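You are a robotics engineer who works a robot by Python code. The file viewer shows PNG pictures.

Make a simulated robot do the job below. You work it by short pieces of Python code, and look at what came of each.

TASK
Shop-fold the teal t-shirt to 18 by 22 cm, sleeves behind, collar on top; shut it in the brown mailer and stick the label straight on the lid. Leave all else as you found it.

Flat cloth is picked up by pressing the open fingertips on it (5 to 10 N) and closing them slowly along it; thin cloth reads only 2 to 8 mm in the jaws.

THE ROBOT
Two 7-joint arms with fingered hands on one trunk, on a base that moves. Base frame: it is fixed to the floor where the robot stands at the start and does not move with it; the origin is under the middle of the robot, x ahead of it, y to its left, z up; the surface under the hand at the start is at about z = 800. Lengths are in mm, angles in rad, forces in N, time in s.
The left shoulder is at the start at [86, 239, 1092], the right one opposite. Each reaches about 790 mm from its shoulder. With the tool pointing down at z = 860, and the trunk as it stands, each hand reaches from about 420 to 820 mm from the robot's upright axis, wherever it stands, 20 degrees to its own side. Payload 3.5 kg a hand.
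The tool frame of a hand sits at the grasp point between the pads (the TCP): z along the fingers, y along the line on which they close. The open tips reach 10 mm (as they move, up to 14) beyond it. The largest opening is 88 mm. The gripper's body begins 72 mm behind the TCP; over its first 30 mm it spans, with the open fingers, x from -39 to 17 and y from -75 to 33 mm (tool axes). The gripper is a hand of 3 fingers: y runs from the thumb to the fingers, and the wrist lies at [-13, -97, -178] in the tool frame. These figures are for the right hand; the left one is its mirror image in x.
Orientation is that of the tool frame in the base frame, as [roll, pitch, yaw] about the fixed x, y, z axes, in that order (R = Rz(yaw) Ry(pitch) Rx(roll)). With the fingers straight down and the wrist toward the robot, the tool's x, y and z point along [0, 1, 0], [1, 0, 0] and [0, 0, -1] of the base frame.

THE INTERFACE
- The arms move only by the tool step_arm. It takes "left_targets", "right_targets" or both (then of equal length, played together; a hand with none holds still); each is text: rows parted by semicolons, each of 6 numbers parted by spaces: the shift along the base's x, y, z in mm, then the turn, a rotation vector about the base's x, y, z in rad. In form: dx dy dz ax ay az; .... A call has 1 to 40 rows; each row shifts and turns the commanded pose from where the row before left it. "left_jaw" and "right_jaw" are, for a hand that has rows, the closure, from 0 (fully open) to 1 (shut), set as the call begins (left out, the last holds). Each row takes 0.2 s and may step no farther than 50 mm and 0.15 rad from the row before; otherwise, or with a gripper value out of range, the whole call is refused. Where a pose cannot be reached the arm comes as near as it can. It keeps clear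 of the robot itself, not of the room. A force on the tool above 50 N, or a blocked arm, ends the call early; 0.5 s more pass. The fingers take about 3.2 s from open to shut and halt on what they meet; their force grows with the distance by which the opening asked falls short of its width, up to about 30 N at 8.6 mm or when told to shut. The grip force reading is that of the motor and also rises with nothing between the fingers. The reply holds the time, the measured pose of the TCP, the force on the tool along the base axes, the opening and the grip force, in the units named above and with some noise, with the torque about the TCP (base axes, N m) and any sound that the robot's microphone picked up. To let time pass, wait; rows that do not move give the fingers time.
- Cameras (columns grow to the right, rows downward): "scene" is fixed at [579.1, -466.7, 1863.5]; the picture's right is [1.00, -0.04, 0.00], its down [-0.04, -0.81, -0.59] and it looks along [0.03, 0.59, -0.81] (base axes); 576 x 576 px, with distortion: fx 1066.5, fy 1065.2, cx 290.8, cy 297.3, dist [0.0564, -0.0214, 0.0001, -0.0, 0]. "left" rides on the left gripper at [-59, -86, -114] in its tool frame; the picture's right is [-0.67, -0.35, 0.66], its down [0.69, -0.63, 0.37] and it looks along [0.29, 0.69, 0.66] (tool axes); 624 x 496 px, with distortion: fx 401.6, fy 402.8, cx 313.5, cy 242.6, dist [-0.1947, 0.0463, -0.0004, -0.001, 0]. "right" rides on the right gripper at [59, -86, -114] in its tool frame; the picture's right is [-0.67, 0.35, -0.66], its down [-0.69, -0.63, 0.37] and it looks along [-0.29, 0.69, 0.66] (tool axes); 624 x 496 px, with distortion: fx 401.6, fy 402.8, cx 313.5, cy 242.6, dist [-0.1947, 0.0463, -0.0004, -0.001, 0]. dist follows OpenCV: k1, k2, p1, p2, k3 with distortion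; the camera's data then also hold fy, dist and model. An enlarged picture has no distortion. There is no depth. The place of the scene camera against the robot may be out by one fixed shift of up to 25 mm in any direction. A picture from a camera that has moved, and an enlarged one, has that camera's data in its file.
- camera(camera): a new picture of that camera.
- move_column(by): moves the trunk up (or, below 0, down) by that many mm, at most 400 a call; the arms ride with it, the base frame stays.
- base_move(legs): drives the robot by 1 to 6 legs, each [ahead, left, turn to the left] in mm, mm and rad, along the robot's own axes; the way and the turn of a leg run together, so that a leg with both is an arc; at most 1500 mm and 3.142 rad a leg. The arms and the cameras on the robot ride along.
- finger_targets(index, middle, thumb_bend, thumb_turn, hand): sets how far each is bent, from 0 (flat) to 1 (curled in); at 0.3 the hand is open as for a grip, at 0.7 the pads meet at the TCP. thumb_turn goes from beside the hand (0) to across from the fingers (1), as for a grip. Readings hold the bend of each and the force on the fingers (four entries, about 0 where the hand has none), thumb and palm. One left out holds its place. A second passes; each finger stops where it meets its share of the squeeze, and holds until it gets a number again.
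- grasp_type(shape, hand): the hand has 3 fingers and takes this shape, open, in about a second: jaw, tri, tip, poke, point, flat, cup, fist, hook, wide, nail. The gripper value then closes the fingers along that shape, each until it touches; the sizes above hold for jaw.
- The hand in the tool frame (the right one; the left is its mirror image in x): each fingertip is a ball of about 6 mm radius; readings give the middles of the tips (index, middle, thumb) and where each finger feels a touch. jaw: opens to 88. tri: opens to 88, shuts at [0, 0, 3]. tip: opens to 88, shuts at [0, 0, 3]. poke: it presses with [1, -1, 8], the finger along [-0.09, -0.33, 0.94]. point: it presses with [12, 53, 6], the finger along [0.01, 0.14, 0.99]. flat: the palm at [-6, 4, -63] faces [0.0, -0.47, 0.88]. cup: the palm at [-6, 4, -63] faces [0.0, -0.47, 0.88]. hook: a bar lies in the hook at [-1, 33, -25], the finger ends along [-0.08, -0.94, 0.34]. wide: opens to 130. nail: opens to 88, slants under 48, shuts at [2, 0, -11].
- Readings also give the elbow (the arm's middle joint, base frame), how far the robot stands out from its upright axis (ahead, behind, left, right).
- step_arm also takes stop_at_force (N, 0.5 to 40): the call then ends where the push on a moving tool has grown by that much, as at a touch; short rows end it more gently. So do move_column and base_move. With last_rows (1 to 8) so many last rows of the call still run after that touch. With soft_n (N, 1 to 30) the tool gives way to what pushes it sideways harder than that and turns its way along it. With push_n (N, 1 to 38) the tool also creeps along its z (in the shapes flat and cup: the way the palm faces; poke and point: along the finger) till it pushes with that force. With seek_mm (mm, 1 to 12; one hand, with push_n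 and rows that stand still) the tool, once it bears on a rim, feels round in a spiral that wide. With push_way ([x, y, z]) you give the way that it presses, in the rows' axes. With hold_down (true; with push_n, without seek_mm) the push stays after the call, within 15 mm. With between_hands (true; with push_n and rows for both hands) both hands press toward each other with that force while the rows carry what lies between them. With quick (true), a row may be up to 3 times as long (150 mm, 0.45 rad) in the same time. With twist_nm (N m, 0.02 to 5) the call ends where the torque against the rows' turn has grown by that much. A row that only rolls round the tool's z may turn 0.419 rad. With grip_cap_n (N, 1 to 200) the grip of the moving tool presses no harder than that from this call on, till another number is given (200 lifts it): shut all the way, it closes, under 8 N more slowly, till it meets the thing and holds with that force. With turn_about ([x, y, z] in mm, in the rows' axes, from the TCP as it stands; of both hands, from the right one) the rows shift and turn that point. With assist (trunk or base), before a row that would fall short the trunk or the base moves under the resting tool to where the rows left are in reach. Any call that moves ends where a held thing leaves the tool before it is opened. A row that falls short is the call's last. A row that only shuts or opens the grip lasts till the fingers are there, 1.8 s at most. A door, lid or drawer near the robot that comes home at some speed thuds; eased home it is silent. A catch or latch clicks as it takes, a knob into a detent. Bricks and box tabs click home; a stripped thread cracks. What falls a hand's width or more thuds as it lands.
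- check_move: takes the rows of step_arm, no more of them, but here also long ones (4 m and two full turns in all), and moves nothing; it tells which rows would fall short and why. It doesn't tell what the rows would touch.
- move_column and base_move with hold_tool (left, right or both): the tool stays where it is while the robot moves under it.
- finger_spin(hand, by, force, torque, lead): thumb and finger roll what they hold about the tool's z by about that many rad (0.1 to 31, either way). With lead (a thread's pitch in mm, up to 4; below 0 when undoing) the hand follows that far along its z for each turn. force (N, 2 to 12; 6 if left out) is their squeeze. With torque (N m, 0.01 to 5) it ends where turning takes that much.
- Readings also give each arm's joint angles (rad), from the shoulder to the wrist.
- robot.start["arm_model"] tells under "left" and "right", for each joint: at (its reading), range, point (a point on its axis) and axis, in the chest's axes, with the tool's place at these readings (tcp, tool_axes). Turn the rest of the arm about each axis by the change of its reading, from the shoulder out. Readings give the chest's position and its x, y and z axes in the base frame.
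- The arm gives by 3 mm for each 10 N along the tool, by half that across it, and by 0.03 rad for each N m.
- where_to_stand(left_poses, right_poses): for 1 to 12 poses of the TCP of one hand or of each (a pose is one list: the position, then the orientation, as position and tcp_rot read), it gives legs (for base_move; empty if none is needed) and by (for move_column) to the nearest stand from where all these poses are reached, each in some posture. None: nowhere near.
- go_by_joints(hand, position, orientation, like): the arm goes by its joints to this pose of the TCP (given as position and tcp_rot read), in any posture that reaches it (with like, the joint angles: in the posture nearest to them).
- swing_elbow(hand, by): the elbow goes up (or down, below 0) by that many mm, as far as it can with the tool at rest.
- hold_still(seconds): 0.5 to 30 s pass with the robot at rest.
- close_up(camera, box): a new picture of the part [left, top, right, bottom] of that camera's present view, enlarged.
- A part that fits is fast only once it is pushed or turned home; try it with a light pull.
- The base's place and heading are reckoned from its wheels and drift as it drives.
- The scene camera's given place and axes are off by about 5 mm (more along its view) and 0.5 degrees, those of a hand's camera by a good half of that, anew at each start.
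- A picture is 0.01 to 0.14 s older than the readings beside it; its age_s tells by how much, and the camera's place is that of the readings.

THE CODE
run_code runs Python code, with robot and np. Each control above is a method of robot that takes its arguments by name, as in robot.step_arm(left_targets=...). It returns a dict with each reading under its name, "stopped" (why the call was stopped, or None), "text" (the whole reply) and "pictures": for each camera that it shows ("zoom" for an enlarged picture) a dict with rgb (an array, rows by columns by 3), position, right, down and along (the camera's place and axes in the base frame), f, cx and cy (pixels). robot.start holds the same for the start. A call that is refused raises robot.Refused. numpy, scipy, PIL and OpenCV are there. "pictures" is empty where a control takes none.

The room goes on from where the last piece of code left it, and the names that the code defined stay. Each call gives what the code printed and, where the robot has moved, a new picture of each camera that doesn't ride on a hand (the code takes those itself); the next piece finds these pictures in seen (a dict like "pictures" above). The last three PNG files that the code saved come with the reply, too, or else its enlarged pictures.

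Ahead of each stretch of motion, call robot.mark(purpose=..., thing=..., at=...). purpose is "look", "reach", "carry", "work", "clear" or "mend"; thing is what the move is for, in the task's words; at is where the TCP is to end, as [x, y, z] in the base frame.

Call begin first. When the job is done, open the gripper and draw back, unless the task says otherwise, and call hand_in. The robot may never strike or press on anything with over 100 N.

Request:
begin()

```text
The code runs in /workdir/runs/start0.
clock: 0.0
left_position: [423.0, 292.7, 1018.6]
left_tcp_rot: [-3.142, 0.0, 1.571]
left_contact_force: [0.0, 0.0, 0.0]
left_ft_torque: [0.0, 0.0, 0.0]
left_grip_width: 87.6
left_grip_force: 0.0
left_shape: jaw
left_bend: [0.3, 0.3, 0.3, 0.97]
left_finger forces: [0.0, 0.0, 0.0, 0.1, 0.0, 0.0]
left_fingertips: [[-5.0, 48.5, 2.8], [8.8, 49.8, 3.2], [0.2, -49.7, 0.7]]
left_joint angles: [0.806, 1.822, -0.244, 2.396, 1.869, -1.485, 1.48]
left_elbow: [139.0, 524.0, 1177.0]
right_position: [464.9, -47.2, 978.2]
right_tcp_rot: [-3.14, 0.0, 1.569]
right_contact_force: [0.0, 0.0, 0.0]
right_ft_torque: [0.0, 0.0, 0.0]
right_grip_width: 87.6
right_grip_force: 0.1
right_shape: jaw
right_bend: [0.3, 0.3, 0.3, 0.97]
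right_finger forces: [0.0, 0.0, 0.0, 0.1, 0.0, 0.1]
right_fingertips: [[5.0, 49.1, 1.2], [-9.2, 50.5, 2.6], [-0.4, -49.2, 1.2]]
right_joint angles: [2.337, 0.887, -1.855, 2.175, -2.241, 1.356, -1.658]
right_elbow: [327.0, -315.0, 1287.0]
trunk travel left (down, up): [-177.0, 278.0]
robot x, y, heading: [0.0, 0.4, 0.0]
stands out: [530.0, 230.0, 600.0, 380.0]
chest position: [34.6, 1.2, 1096.5]
chest axes: [[0.9786, -0.0002, -0.2057], [0.0, 1.0, -0.0011], [0.2057, 0.001, 0.9786]]
at 0 s; pictures: scene
```

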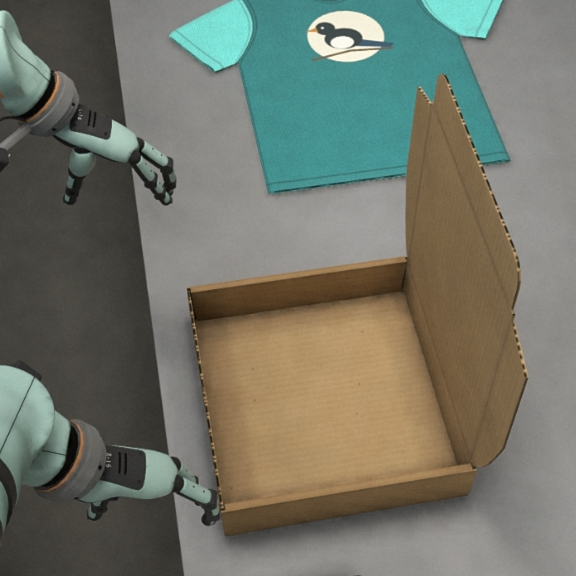

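```python
import numpy as np, cv2, json
from PIL import Image
print(robot.start.keys())
for k,v in robot.start.items():
    if k not in ('pictures','text'): print(k, v)
p=robot.start['pictures']['scene']
print({k:v for k,v in p.items() if k!='rgb'})
L=robot.camera(camera='left'); R=robot.camera(camera='right')
for n,r in (('left',L),('right',R)):
    p=r['pictures'][n]
    print({k:v for k,v in p.items() if k!='rgb'})
    Image.fromarray(p['rgb']).resize((1248,992),Image.LANCZOS).save(n+'.png')
Image.fromarray(robot.start['pictures']['scene']['rgb']).resize((1152,1152),Image.LANCZOS).save('scene.png')
```

```text
dict_keys(['stopped', 'text', 'clock', 'left_position', 'left_tcp_rot', 'left_contact_force', 'left_ft_torque', 'left_grip_width', 'left_grip_force', 'left_shape', 'left_bend', 'left_finger forces', 'left_fingertips', 'left_joint angles', 'left_elbow', 'right_position', 'right_tcp_rot', 'right_contact_force', 'right_ft_torque', 'right_grip_width', 'right_grip_force', 'right_shape', 'right_bend', 'right_finger forces', 'right_fingertips', 'right_joint angles', 'right_elbow', 'trunk travel left (down, up)', 'robot x, y, heading', 'stands out', 'chest position', 'chest axes', 'pictures', 'arm_model'])
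stopped None
clock 0.0
left_position [423.0, 292.7, 1018.6]
left_tcp_rot [-3.142, 0.0, 1.571]
left_contact_force [0.0, 0.0, 0.0]
left_ft_torque [0.0, 0.0, 0.0]
left_grip_width 87.6
left_grip_force 0.0
left_shape jaw
left_bend [0.3, 0.3, 0.3, 0.97]
left_finger forces [0.0, 0.0, 0.0, 0.1, 0.0, 0.0]
left_fingertips [[-5.0, 48.5, 2.8], [8.8, 49.8, 3.2], [0.2, -49.7, 0.7]]
left_joint angles [0.806, 1.822, -0.244, 2.396, 1.869, -1.485, 1.48]
left_elbow [139.0, 524.0, 1177.0]
right_position [464.9, -47.2, 978.2]
right_tcp_rot [-3.14, 0.0, 1.569]
right_contact_force [0.0, 0.0, 0.0]
right_ft_torque [0.0, 0.0, 0.0]
right_grip_width 87.6
right_grip_force 0.1
right_shape jaw
right_bend [0.3, 0.3, 0.3, 0.97]
right_finger forces [0.0, 0.0, 0.0, 0.1, 0.0, 0.1]
right_fingertips [[5.0, 49.1, 1.2], [-9.2, 50.5, 2.6], [-0.4, -49.2, 1.2]]
right_joint angles [2.337, 0.887, -1.855, 2.175, -2.241, 1.356, -1.658]
right_elbow [327.0, -315.0, 1287.0]
trunk travel left (down, up) [-177.0, 278.0]
robot x, y, heading [0.0, 0.4, 0.0]
stands out [530.0, 230.0, 600.0, 380.0]
chest position [34.6, 1.2, 1096.5]
chest axes [[0.9786, -0.0002, -0.2057], [0.0, 1.0, -0.0011], [0.2057, 0.001, 0.9786]]
arm_model {'left': {'at': [0.80564, 1.8223, -0.24452, 2.39686, 1.86855, -1.48545, 1.47952], 'range': [[-1.15192, 2.96706], [-0.40143, 2.56563], [-2.56563, 2.56563], [0.03491, 2.51327], [-2.86234, 2.86234], [-2.86234, 2.86234], [-3.00197, 3.00197]], 'point': [[36.4, 171.9, 0.9], [50.7, 237.4, 6.8], [53.8, 324.5, 30.7], [85.3, 522.8, 101.0], [154.0, 462.8, 130.7], [260.5, 302.8, 159.8], [302.0, 302.9, 123.7]], 'axis': [[0.0011, -0.955, -0.2965], [0.6906, -0.2137, 0.691], [-0.0339, -0.9639, -0.2642], [0.5338, 0.206, -0.8201], [-0.5477, 0.8231, -0.1497], [-0.9429, -0.0787, -0.3237], [-0.7553, -0.0018, 0.6554]], 'slides':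 [False, False, False, False, False, False, False], 'tcp': [392.4, 290.5, 6.1], 'tool_axes': [[-0.0005, 1.0, 0.0021], [0.978, 0.0001, 0.2088], [0.2088, 0.0022, -0.978]]}, 'right': {'at': [2.337, 0.88733, -1.85546, 2.17398, -2.24135, 1.35542, -1.65806], 'range': [[-1.15192, 2.96706], [-0.40143, 2.56563], [-2.56563, 2.56563], [0.03491, 2.51327], [-2.86234, 2.86234], [-2.86234, 2.86234], [-3.00197, 3.00197]], 'point': [[36.4, -174.2, 0.5], [50.7, -231.6, 32.7], [104.7, -264.1, 97.4], [247.4, -316.4, 246.4], [283.6, -231.8, 219.4], [310.2, -62.0, 128.4], [351.7, -62.0, 92.3]], 'axis': [[-0.0007, -0.9556, 0.2945], [0.6956, -0.2121, -0.6864], [0.5977, -0.3595, 0.7167], [-0.5556, 0.4588, 0.6934], [0.137, 0.8731, -0.4679], [-0.1889, 0.078, -0.9789], [0.7543, -0.0002, -0.6565]], 'slides': [False, False, False, False, False, False, False], 'tcp': [441.9, -49.3, -25.4], 'tool_axes': [[0.0021, 1.0, 0.0022], [0.9783, -0.0025, 0.2073], [0.2073, 0.0017, -0.9783]]}}
{'position': array([ 579.1, -466.7, 1863.5]), 'right': array([ 0.999 , -0.0444,  0.    ]), 'down': array([-0.0358, -0.8065, -0.5902]), 'along': array([ 0.0262,  0.5896, -0.8073]), 'f': 1066.5, 'cx': 290.8, 'cy': 297.3, 'fy': 1065.2, 'dist': array([ 0.0564, -0.0214,  0.0001, -0.    ,  0.    ]), 'model': 'radial', 'age_s': 0.031}
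{'position': array([ 338.1,  233.4, 1132.7]), 'right': array([-0.3481, -0.6696, -0.6561]), 'down': array([-0.6308,  0.685 , -0.3644]), 'along': array([ 0.6935,  0.2871, -0.6608]), 'f': 401.6, 'cx': 313.5, 'cy': 242.6, 'fy': 402.8, 'dist': array([-0.1947,  0.0463, -0.0004, -0.001 ,  0.    ]), 'model': 'radial', 'age_s': 0.044}
{'position': array([ 380. ,   12. , 1091.4]), 'right': array([ 0.3493, -0.6707,  0.6544]), 'down': array([-0.6311, -0.6846, -0.3648]), 'along': array([ 0.6926, -0.2855, -0.6624]), 'f': 401.6, 'cx': 313.5, 'cy': 242.6, 'fy': 402.8, 'dist': array([-0.1947,  0.0463, -0.0004, -0.001 ,  0.    ]), 'model': 'radial', 'age_s': 0.04}
at 0 s; pictures: left.png, right.png, scene.png
```

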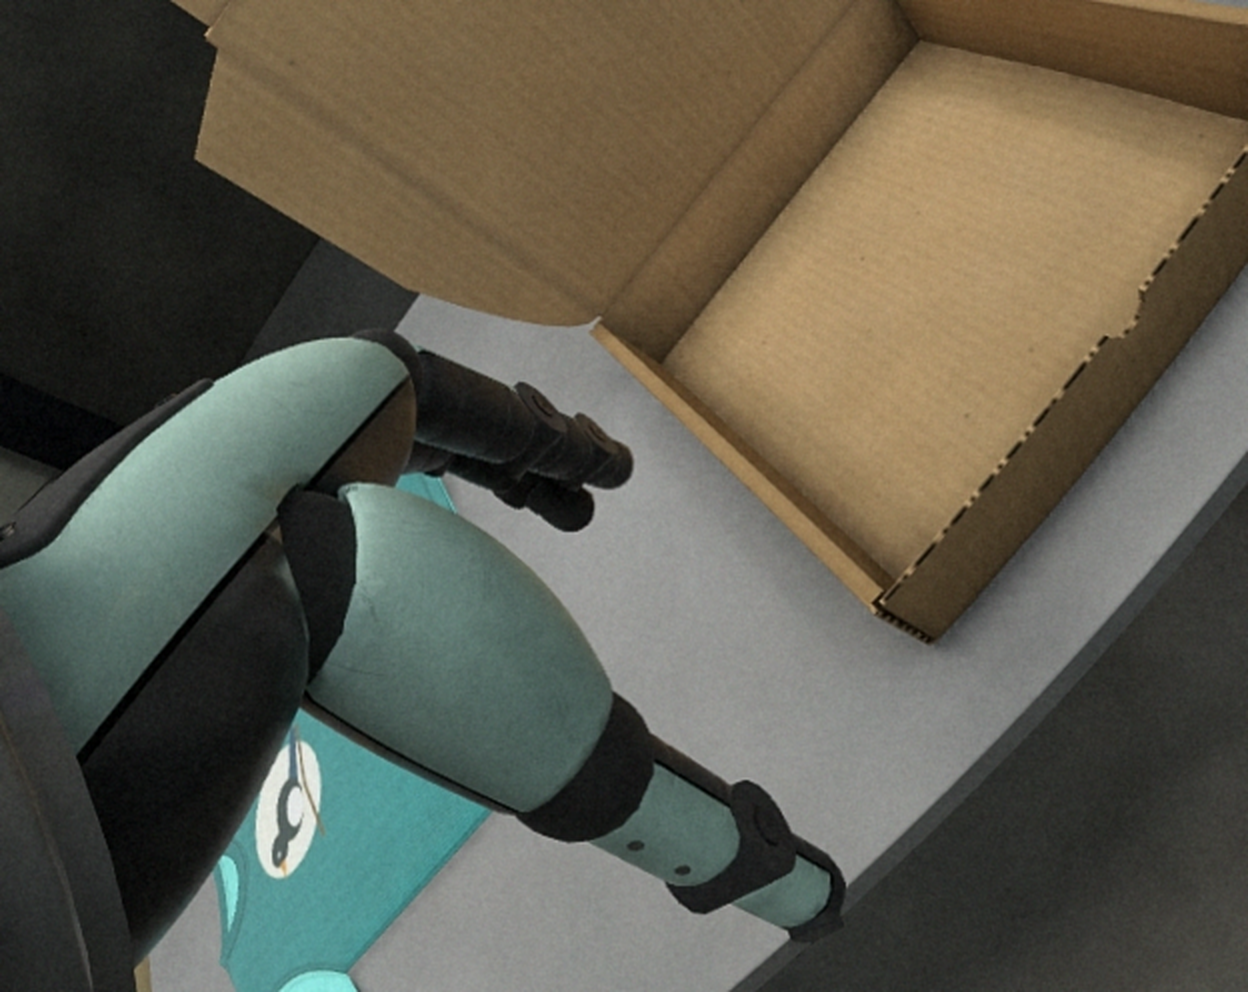

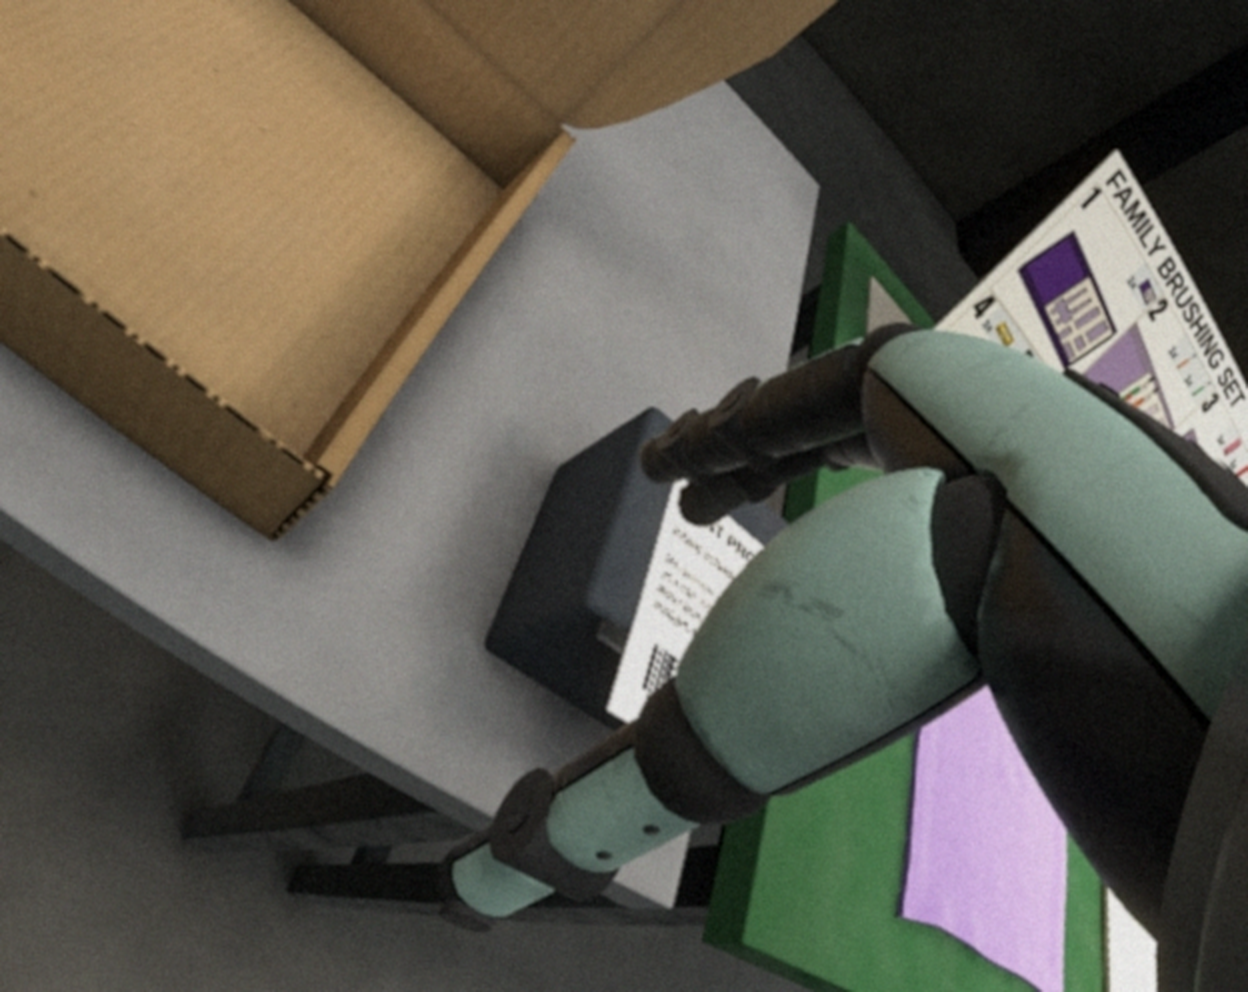

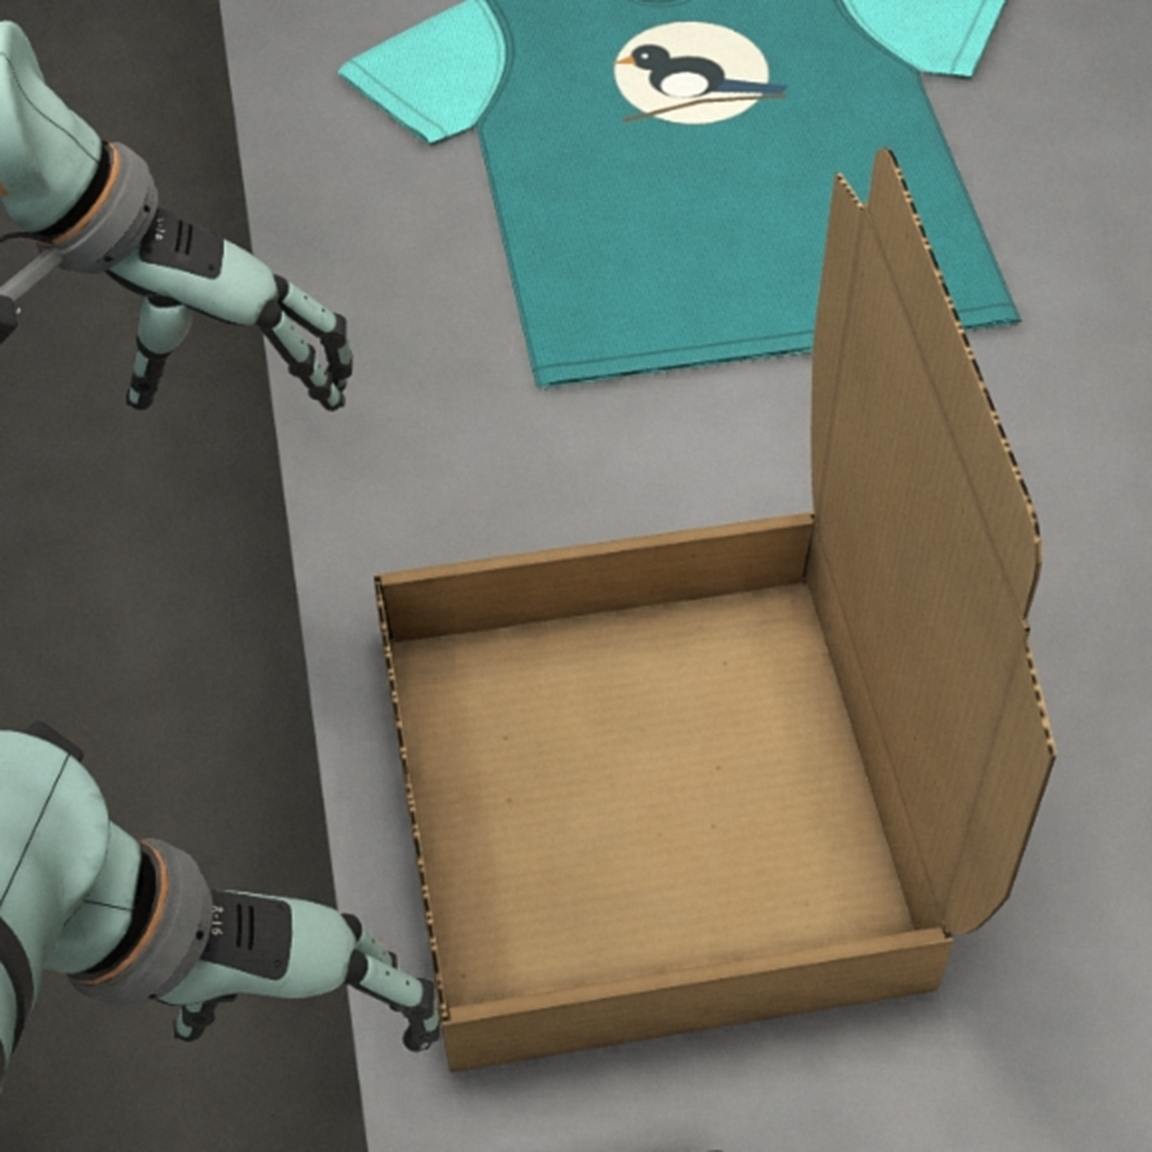

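```python
from scipy.spatial.transform import Rotation as Rot
def camK(p):
    K=np.array([[p['f'],0,p['cx']],[0,p.get('fy',p['f']),p['cy']],[0,0,1.]])
    d=np.array(p['dist'],float) if p.get('dist') is not None else np.zeros(5)
    Rm=np.array([p['right'],p['down'],p['along']],float)
    return K,d,Rm,np.array(p['position'],float)
def proj(p,P):
    K,d,Rm,c=camK(p); P=np.asarray(P,float); sh=P.shape[:-1]
    Q=(P.reshape(-1,3)-c)@Rm.T
    z=Q[:,2]; x=Q[:,0]/z; y=Q[:,1]/z; r2=x*x+y*y
    k=1+d[0]*r2+d[1]*r2**2+d[4]*r2**3
    xd=x*k+2*d[2]*x*y+d[3]*(r2+2*x*x); yd=y*k+d[2]*(r2+2*y*y)+2*d[3]*x*y
    uv=np.stack([K[0,0]*xd+K[0,2],K[1,1]*yd+K[1,2]],1)
    uv[(z<=1)|(r2>2.2)]=-1e4
    return uv.reshape(sh+(2,))
def ray(p,uv):
    K,d,Rm,c=camK(p)
    n=cv2.undistortPointsIter(np.array(uv,float).reshape(-1,1,2),K,d,None,None,(3,50,1e-9)).reshape(-1,2)
    v=np.c_[n,np.ones(len(n))]@Rm
    return c,v/np.linalg.norm(v,axis=1,keepdims=True)
def onz(p,uv,z):
    c,v=ray(p,uv); t=(z-c[2])/v[:,2]
    return c+v*t[:,None]
def tri(obs):
    A=np.zeros((3,3));b=np.zeros(3);L=[]
    for p,uv in obs:
        c,v=ray(p,[uv]);v=v[0];M=np.eye(3)-np.outer(v,v);A+=M;b+=M@c;L.append((c,M))
    X=np.linalg.solve(A,b)
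    return X.round(1),[round(float(np.linalg.norm(M@(X-c))),1) for c,M in L]
def ortho(p,x0,x1,y0,y1,z,s=1.5,grid=50,name=None):
    # picture: right=+x, up=+y
    xs=np.arange(x0,x1,1/s); ys=np.arange(y1,y0,-1/s)
    X,Y=np.meshgrid(xs,ys); uv=proj(p,np.stack([X,Y,np.full_like(X,z)],-1)).astype(np.float32)
    im=cv2.remap(p['rgb'],uv[...,0],uv[...,1],cv2.INTER_CUBIC).copy()
    if grid:
        ov=im.copy()
        for x in range(int(np.ceil(x0/grid)*grid),int(x1),grid):
            cv2.line(ov,(int((x-x0)*s),0),(int((x-x0)*s),im.shape[0]),(255,255,0),1)
        for y in range(int(np.ceil(y0/grid)*grid),int(y1),grid):
            cv2.line(ov,(0,int((y1-y)*s)),(im.shape[1],int((y1-y)*s)),(255,255,0),1)
        im=cv2.addWeighted(ov,0.35,im,0.65,0)
        for x in range(int(np.ceil(x0/grid)*grid),int(x1),grid):
            cv2.putText(im,str(x),(int((x-x0)*s)+2,12),0,0.4,(255,60,60),1)
        for y in range(int(np.ceil(y0/grid)*grid),int(y1),grid):
            cv2.putText(im,str(y),(2,int((y1-y)*s)-2),0,0.4,(255,60,60),1)
    if name: Image.fromarray(im).save(name)
    return im
S0=robot.start['pictures']['scene'];L0=L['pictures']['left'];R0=R['pictures']['right']
ortho(S0,350,1150,-250,950,800,1.0,name='o_scene.png')
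ortho(L0,350,1250,-250,1250,800,0.9,name='o_left.png')
ortho(R0,350,1150,-850,250,800,1.0,name='o_right.png')
print(onz(S0,np.array([[338,72],[430,141],[477,125],[537,387],[1020,321],[971,76],[920,72]])/2,803).round(0))
# box corner triangulation
print(tri([(S0,(377/2,577/2)),(L0,(875/2,607/2))]))
print(tri([(S0,(451/2,1070/2)),(R0,(275/2,540/2))]))
print(tri([(S0,(445/2,1018/2)),(R0,(330/2,484/2))]))
print(tri([(S0,(950/2,938/2)),(R0,(573/2,140/2))]))
print(tri([(S0,(812/2,515/2)),(L0,(592/2,329/2))]))
```

```text
[[453. 800. 803.]
 [522. 721. 803.]
 [556. 737. 803.]
 [592. 480. 803.]
 [920. 524. 803.]
 [924. 774. 803.]
 [887. 780. 803.]]
(array([490. , 291.2, 847.4]), [2.5, 2.5])
(array([529.6,   4.1, 791.2]), [1.1, 1.1])
(array([529.2,   5.4, 851.4]), [1.7, 1.7])
(array([794.8,  40.5, 852.7]), [0.3, 0.3])
(array([753.3, 324.6, 852.9]), [0.1, 0.1])
at 0 s; pictures: o_scene.png, o_left.png, o_right.png
```

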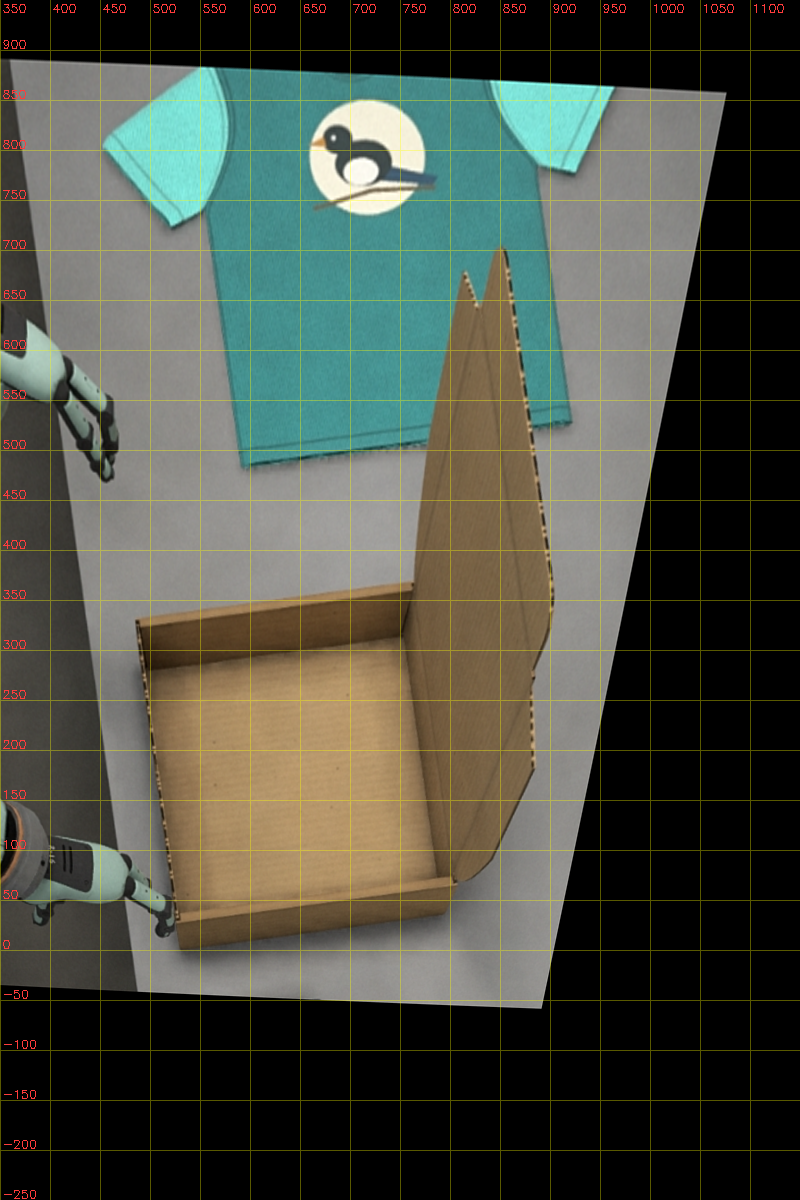

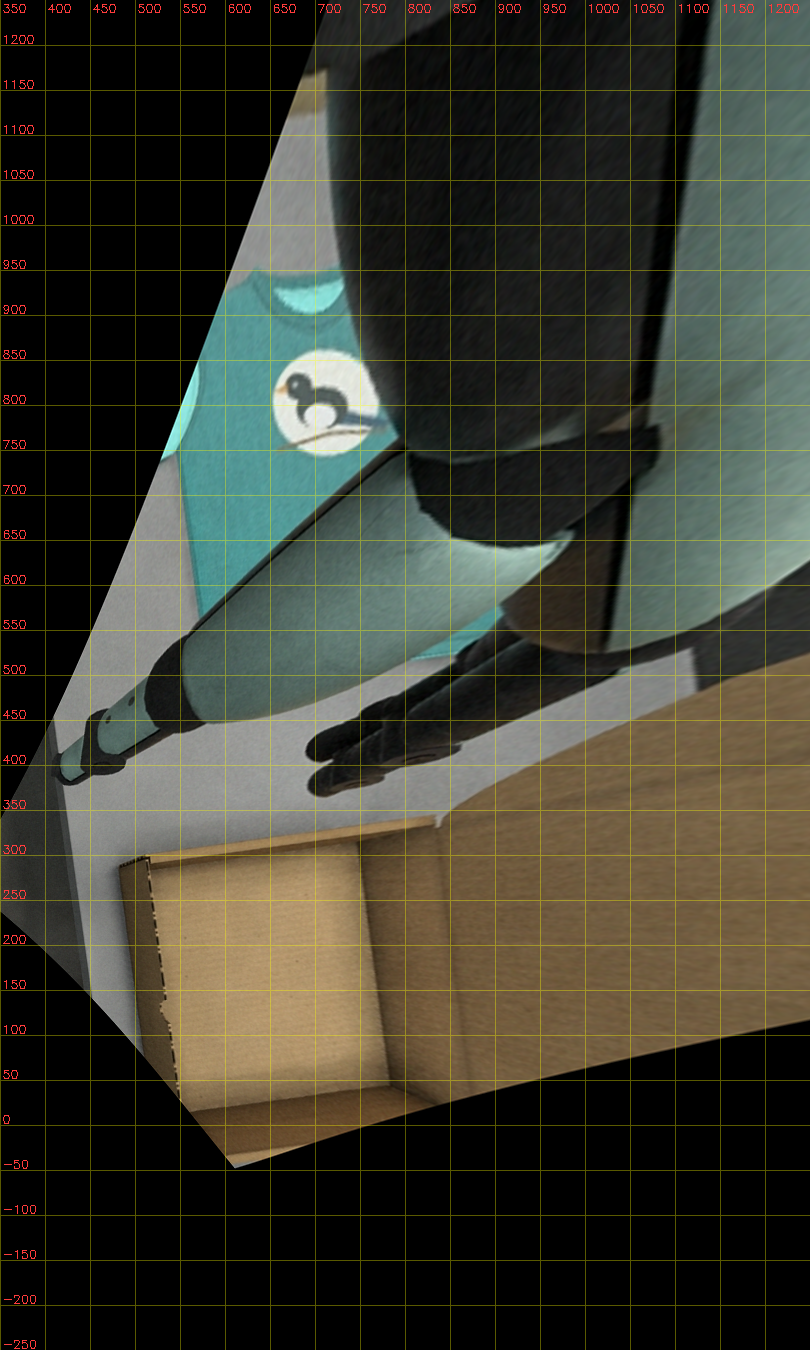

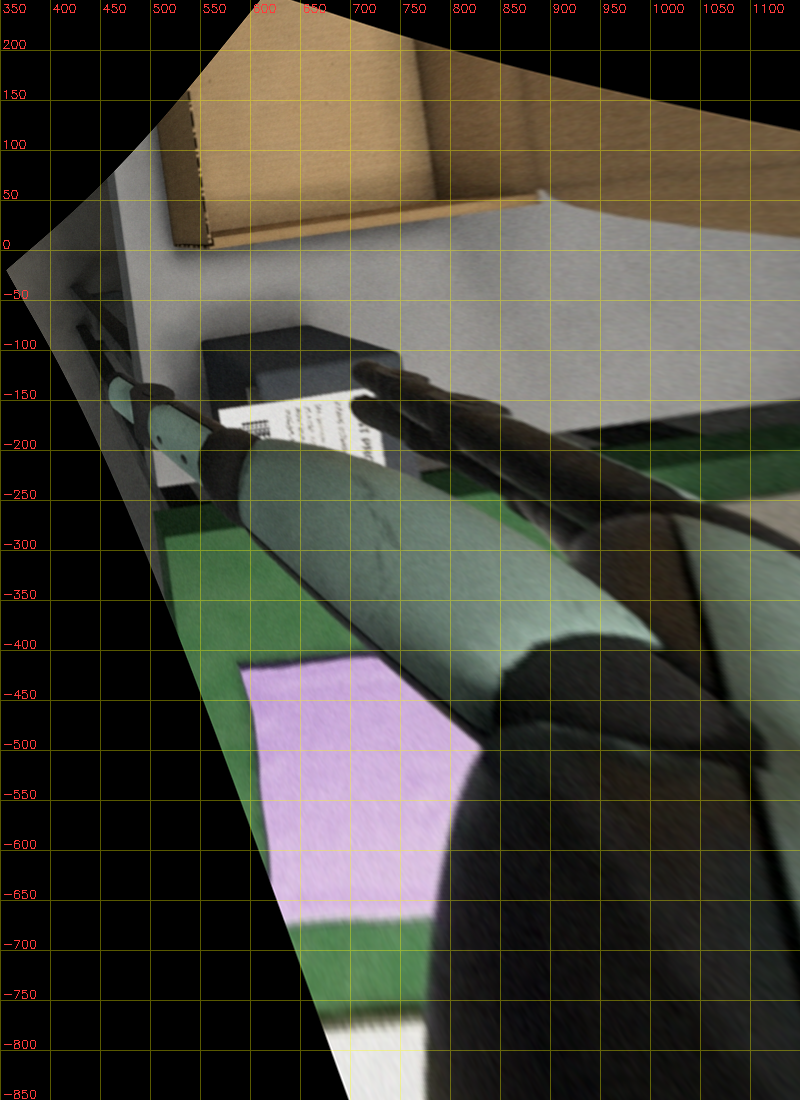

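```python
import os
def zoom(cam,box,name=None):
    r=robot.close_up(camera=cam,box=box); p=r['pictures']['zoom']
    if name: Image.fromarray(p['rgb']).save(name)
    return p
Z1=zoom('scene',[150,0,530,230],'z1.png'); print(Z1['rgb'].shape,{k:v for k,v in Z1.items() if k!='rgb'})
Z2=zoom('scene',[370,50,560,340],'z2.png')
Z3=zoom('scene',[170,260,310,560],'z3.png')
```

```text
(576, 576, 3) {'position': array([ 579.1, -466.7, 1863.5]), 'right': array([ 0.999 , -0.0444,  0.    ]), 'down': array([-0.0358, -0.8065, -0.5902]), 'along': array([ 0.0262,  0.5896, -0.8073]), 'f': 1620.1, 'cx': 213.6, 'cy': 451.3, 'age_s': 0.031}
at 0 s; pictures: z1.png, z2.png, z3.png
```

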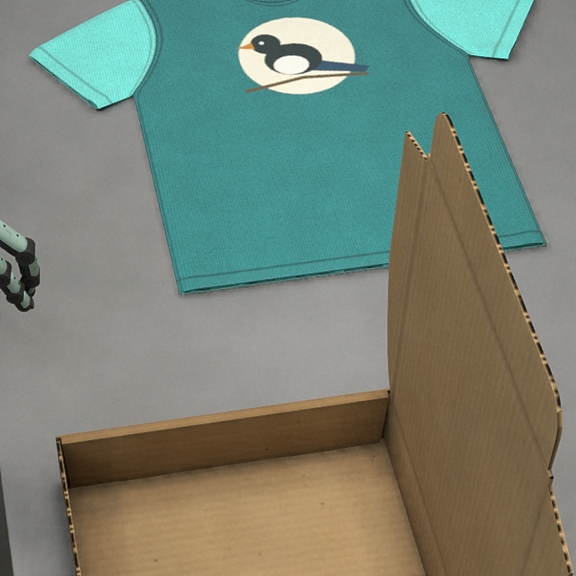

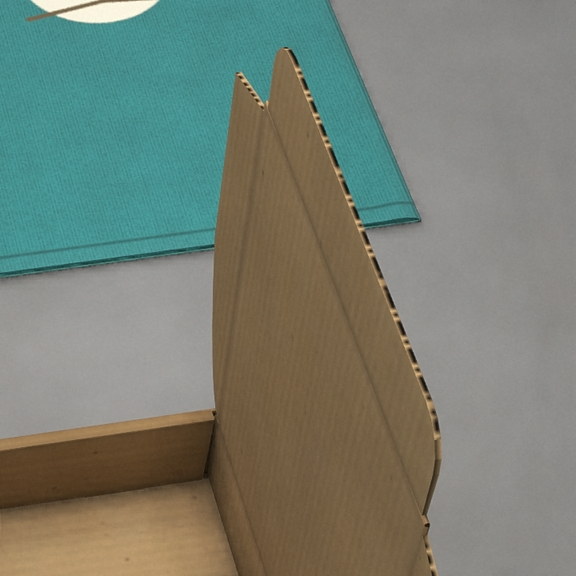

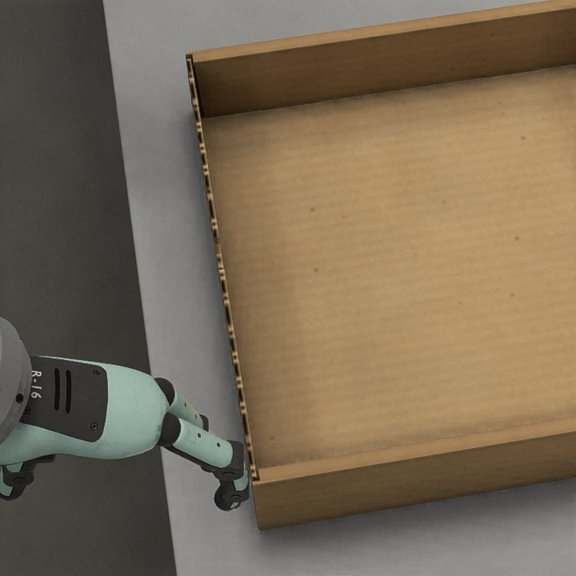

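```python
Z4=zoom('left',[390,240,510,340],'z4.png')
Z5=zoom('right',[220,180,420,400],'z5.png')
Z6=zoom('left',[60,0,360,220],'z6.png')
```

```text
at 0 s; pictures: z4.png, z5.png, z6.png
```

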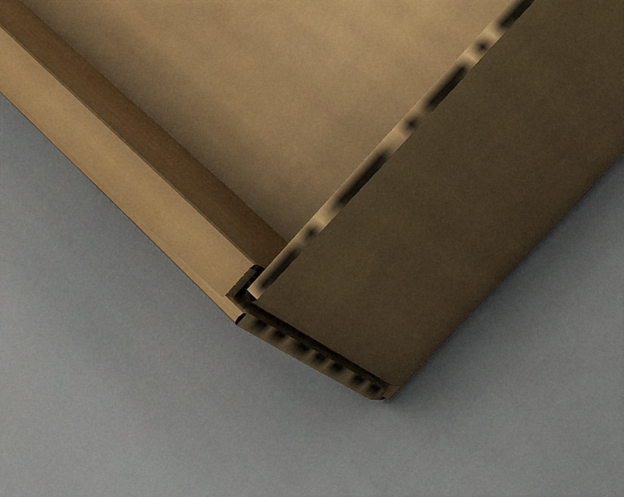

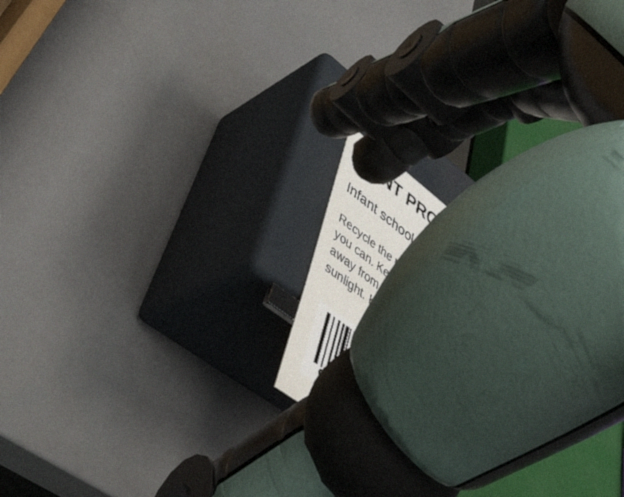

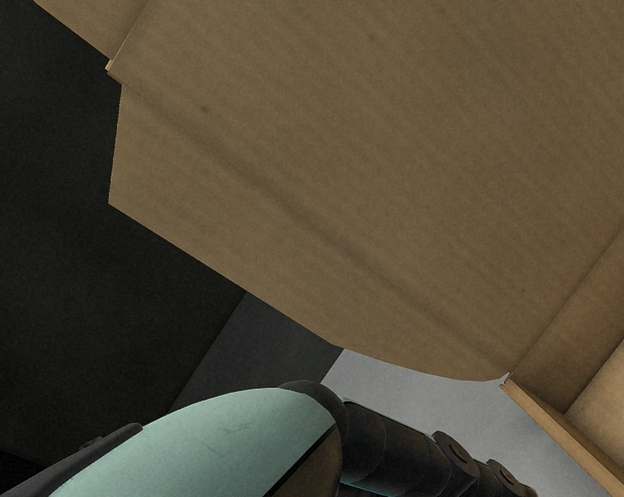

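```python
Z7=zoom('scene',[250,140,330,220],'z7.png')
Z8=zoom('scene',[160,0,260,100],'z8.png')
Z9=zoom('left',[60,380,210,496],'z9.png')
```

```text
at 0 s; pictures: z7.png, z8.png, z9.png
```

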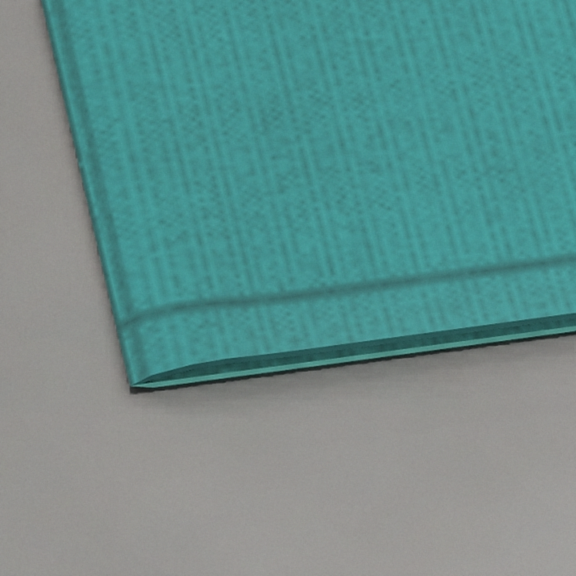

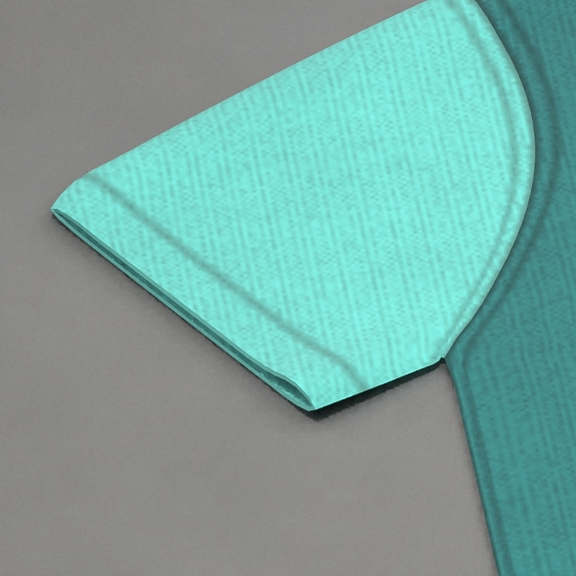

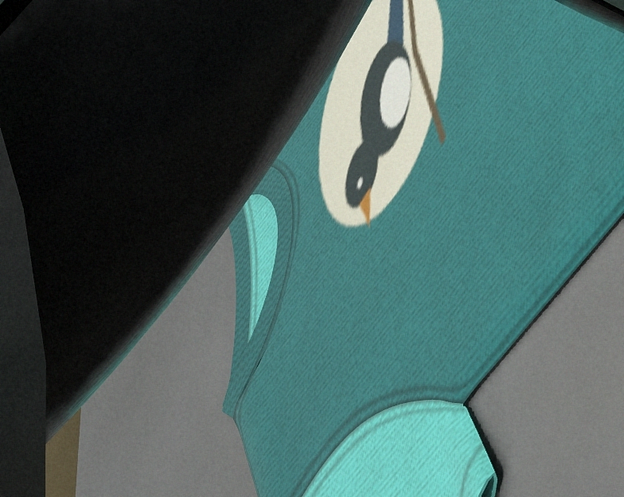

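```python
def Rof(rpy): return Rot.from_euler('xyz',rpy).as_matrix()
def tips(r,h):
    return np.array(r[h+'_position'])+np.array(r[h+'_fingertips'])@Rof(r[h+'_tcp_rot']).T
st=robot.start
def mark_on(p,pts,col=(255,0,0),s=1):
    im=p['rgb'].copy()
    if s!=1: im=cv2.resize(im,None,fx=s,fy=s,interpolation=cv2.INTER_CUBIC)
    for u in proj(p,np.array(pts)):
        if u[0]>-1000: cv2.drawMarker(im,(int(round((u[0]+.5)*s-.5)),int(round((u[1]+.5)*s-.5))),col,cv2.MARKER_CROSS,9,1)
    return im
Za=zoom('scene',[50,120,190,260]); Zb=zoom('scene',[80,430,230,576])
Image.fromarray(np.hstack([mark_on(Za,tips(st,'left')),mark_on(Zb,tips(st,'right'))])).save('a.png')
Image.fromarray(np.hstack([mark_on(L0,tips(st,'left')),mark_on(R0,tips(st,'right'))])).save('b.png')
print(onz(S0,np.array([[220,0],[290,560],[368,1150]])/2,796))
print(onz(L0,np.array([[1248,470],[1000,730],[790,935],[735,992]])/2,796))
print(onz(R0,np.array([[0,512],[300,697],[490,818],[675,907],[820,185],[725,82]])/2,796))
```

```text
[[359.67760284 895.14130542 796.        ]
 [432.37195204 347.91835438 796.        ]
 [487.18027386 -39.17528295 796.        ]]
[[446.86367806 145.98378664 796.        ]
 [434.31500076 287.3686908  796.        ]
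 [416.00584671 415.16035069 796.        ]
 [407.46799205 453.68608588 796.        ]]
[[ 463.93298276   78.89650157  796.        ]
 [ 484.70892065  -41.32294171  796.        ]
 [ 493.34878697 -133.6087453   796.        ]
 [ 510.7495564  -242.16869949  796.        ]
 [1228.00404881 -143.46119995  796.        ]
 [1202.01382942    4.12278848  796.        ]]
at 0 s; pictures: a.png, b.png
```

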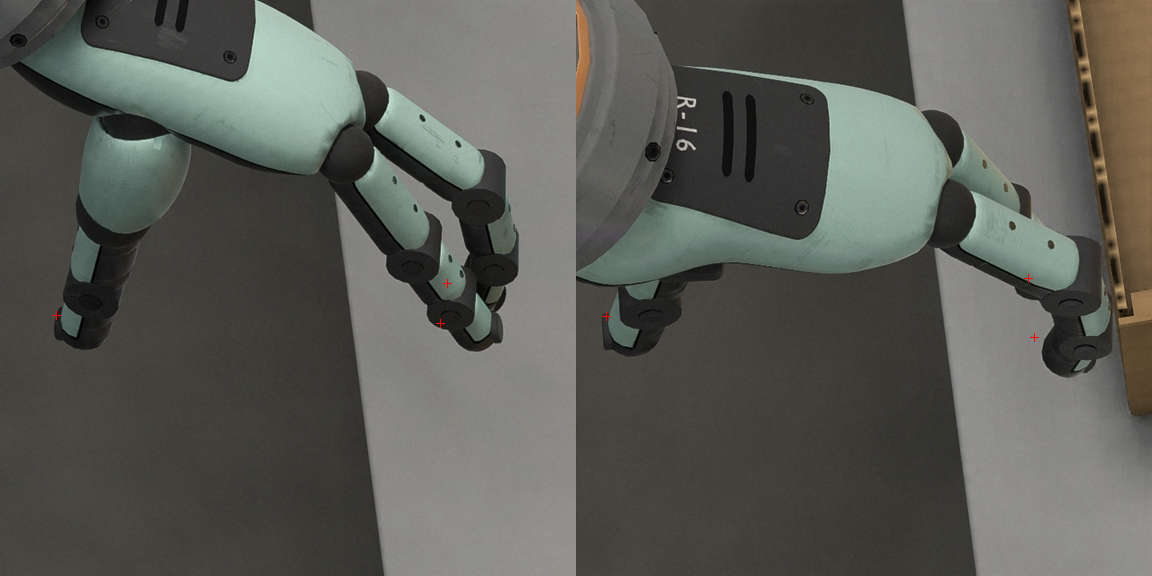

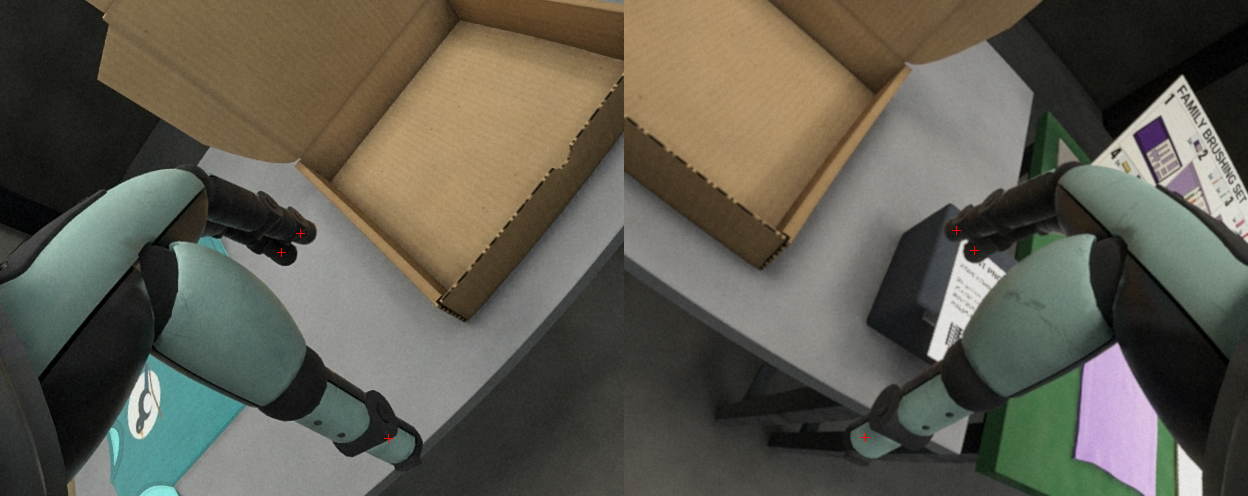

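```python
Za=zoom('left',[420,0,624,230],'a.png'); Zb=zoom('right',[0,0,300,280],'b.png'); Zc=zoom('scene',[180,250,480,550],'c.png')
```

```text
at 0 s; pictures: a.png, b.png, c.png
```

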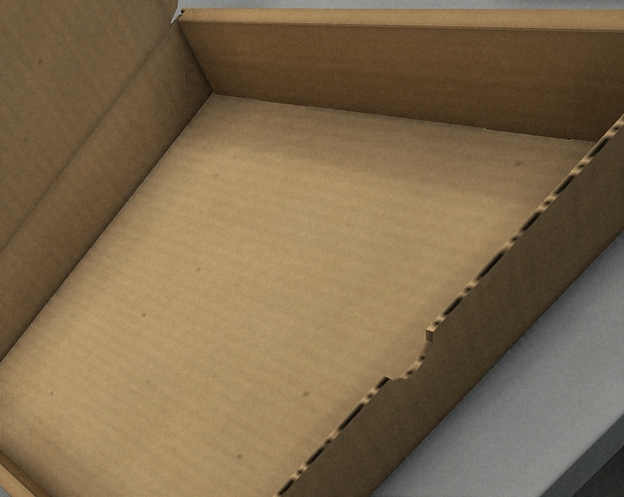

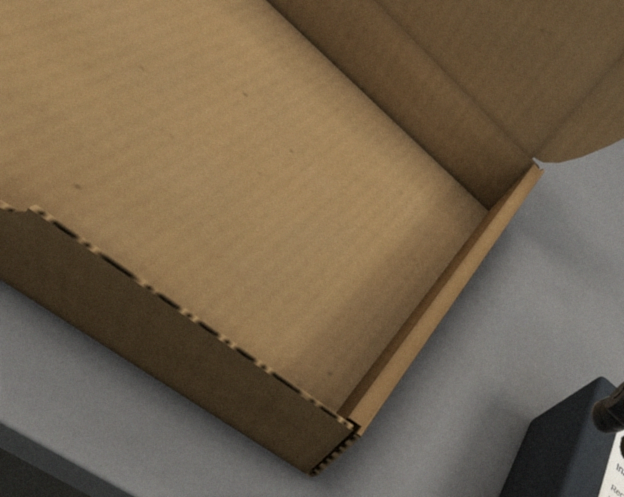

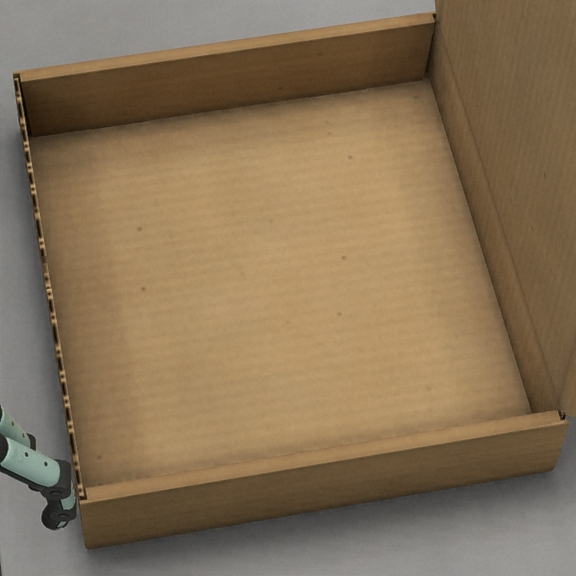

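```python
pts=[((305.5,394),(77.5,187),(143,289)),((198.5,269.5),(291,151),(339.5,314)),((143.5,315),(245,94),(344,258)),((519,163),(330,373),(99.5,457))]
Xs=[]
for a,b,c in pts:
    X,e=tri([(Za,a),(Zb,b)]); Xs.append(X); print(X,e, onz(Zc,[c],X[2]).round(1))
for a,b in [((429,329),(33,206)),((179,11),(542,170))]: print(tri([(Za,a),(Zb,b)]))
# scene shift
from scipy.optimize import least_squares
def shifted(p,d): q=dict(p); q['position']=np.array(p['position'])+d; return q
Za_s=zoom('scene',[50,120,190,260]); Zb_s=zoom('scene',[80,430,230,576])
tl=tips(st,'left'); tr=tips(st,'right')
obs=[(Zc,X,c[2]) for X,c in zip(Xs,pts)]+[(Za_s,tl[0],(476,331)),(Za_s,tl[2],(88,327)),(Zb_s,tr[1],(1066-576,352)),(Zb_s,tr[2],(634-576,334))]
f=lambda d: np.concatenate([ (proj(shifted(p,d),X)-np.array(u))/p['f']*1200 for p,X,u in obs])
s=least_squares(f,np.zeros(3)); print(s.x.round(1), f(s.x).round(1))
dS=s.x
```

```text
[555.4 166.4 803.4] [1.4, 1.4] [[565.3 162.8 803.4]]
[669.6 144.2 804.2] [1.2, 1.2] [[681.2 140.  804.2]]
[676.5 183.1 803.6] [1.2, 1.2] [[687.2 179.  803.6]]
[570.2  34.6 805.4] [1.6, 1.6] [[538.1  52.8 805.4]]
(array([502.8, 134.5, 861.1]), [1.4, 1.4])
(array([783.3,  40.3, 860.3]), [0.3, 0.3])
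[-3.2 -6.1 12.6] [-6.3 -1.6 -9.6 -2.2 -8.5 -1.7 37.2 15.7 -5.   1.6 -2.7  0.6 -4.2 -5.
 -1.2 -5.7]
at 0 s; pictures: 018_zoom.png, 019_zoom.png
```

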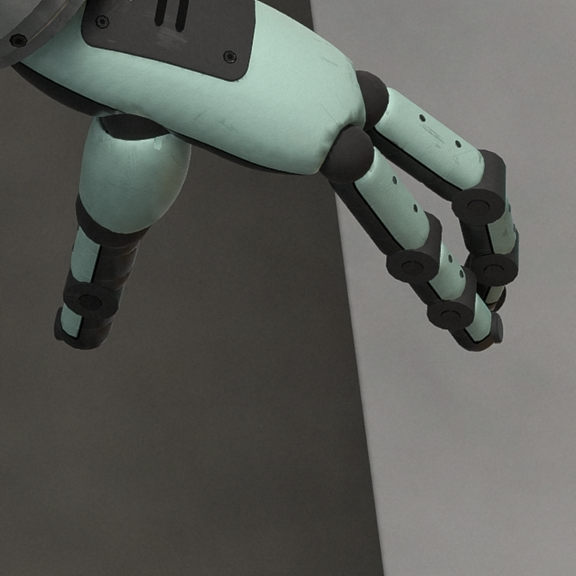

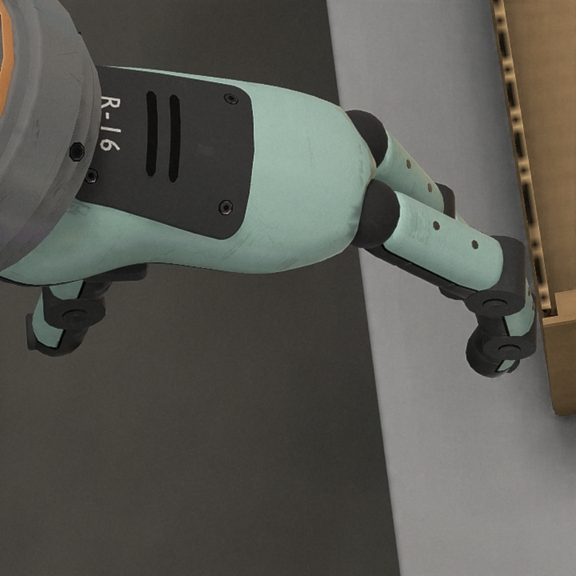

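```python
obs2=[o for i,o in enumerate(obs) if i!=3]+[(Zc,np.array([783.3,40.3,860.3]),(566,421))]
f=lambda d: np.concatenate([ (proj(shifted(p,d),X)-np.array(u))/p['f']*1200 for p,X,u in obs2])
s=least_squares(lambda d: np.r_[f(d),0.1*d],np.zeros(3)); print(s.x.round(1), f(s.x).round(1))
dS=s.x
def SC(p): return shifted(p,dS)
TH=np.radians(7.7); EU=np.array([np.cos(TH),np.sin(TH),0]); EV=np.array([-np.sin(TH),np.cos(TH),0]); EZ=np.array([0,0,1.])
def T(P): P=np.asarray(P,float); return np.stack([P@EU,P@EV,P[...,2]],-1)
def B(u,v=None,z=None):
    q=np.asarray(u,float) if v is None else np.array([u,v,z],float)
    return q[...,0:1]*EU+q[...,1:2]*EV+q[...,2:3]*EZ
print('edge',T(onz(SC(S0),np.array([[220,0],[290,560],[368,1150]])/2,800)).round(1))
print('shirt',T(onz(SC(S0),np.array([[338,72],[430,141],[477,125],[537,387],[1020,321],[971,76],[920,72]])/2,803)).round(0))
print('left cam', T(onz(Z9,[(223,409),(234,418),(466,404),(497,475),(231,228),(80,405),(76,495)],804)).round(0))
print('box',T(onz(SC(Zc),[(14,74),(80,502),(566,421),(436,13)],860)).round(0))
def orthoT(p,u0,u1,v0,v1,z,s=1.5,grid=50,name=None):
    # robot's view: up=+u, left=+v
    vs=np.arange(v1,v0,-1/s); us=np.arange(u1,u0,-1/s)
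    V,U=np.meshgrid(vs,us); uv=proj(p,B(np.stack([U,V,np.full_like(U,z)],-1))).astype(np.float32)
    im=cv2.remap(p['rgb'],uv[...,0],uv[...,1],cv2.INTER_CUBIC).copy()
    if grid:
        ov=im.copy()
        gv=range(int(np.ceil(v0/grid)*grid),int(v1),grid); gu=range(int(np.ceil(u0/grid)*grid),int(u1),grid)
        for v in gv: cv2.line(ov,(int((v1-v)*s),0),(int((v1-v)*s),im.shape[0]),(255,255,0),1)
        for u in gu: cv2.line(ov,(0,int((u1-u)*s)),(im.shape[1],int((u1-u)*s)),(255,255,0),1)
        im=cv2.addWeighted(ov,0.3,im,0.7,0)
        for v in gv: cv2.putText(im,str(v),(int((v1-v)*s)+2,12),0,0.4,(255,60,60),1)
        for u in gu: cv2.putText(im,str(u),(2,int((u1-u)*s)-2),0,0.4,(255,60,60),1)
    if name: Image.fromarray(im).save(name)
    return im
orthoT(SC(S0),450,1150,-150,900,803,1.2,name='a.png');orthoT(L0,450,1150,200,1150,803,1.2,name='b.png')
print(robot.where_to_stand(left_poses=[list(B(720,800,805))+[np.pi,0,np.pi/2+TH],list(B(720,800,1200))+[np.pi,0,np.pi/2+TH],list(B(900,800,820))+[np.pi,0,np.pi/2+TH]],
  right_poses=[list(B(720,430,805))+[np.pi,0,np.pi/2+TH],list(B(720,430,1200))+[np.pi,0,np.pi/2+TH],list(B(900,430,820))+[np.pi,0,np.pi/2+TH]])['text'])
```

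```text
[-9.1  6.9 -4.6] [-0.8  0.5 -2.   0.2 -1.   0.  -0.8 -0.3 -0.5 -1.3  1.8  0.7  2.  -0.2
  0.3  0.3]
edge [[468.5 835.8 800. ]
 [467.3 288.2 800. ]
 [469.7 -99.5 800. ]]
shirt [[ 548.  734.  803.]
 [ 605.  648.  803.]
 [ 641.  659.  803.]
 [ 642.  400.  803.]
 [ 972.  400.  803.]
 [1009.  646.  803.]
 [ 974.  657.  803.]]
left cam [[ 749.  850.  804.]
 [ 738.  840.  804.]
 [ 635.  661.  804.]
 [ 601.  649.  804.]
 [ 838.  839.  804.]
 [ 850. 1010.  804.]
 [ 800. 1008.  804.]]
box [[517. 221. 860.]
 [517. -65. 860.]
 [781. -65. 860.]
 [780. 221. 860.]]
legs: [[300.0, 450.0, 0.0]]
by: 0.0
at 0 s; pictures: scene, a.png, b.png
```

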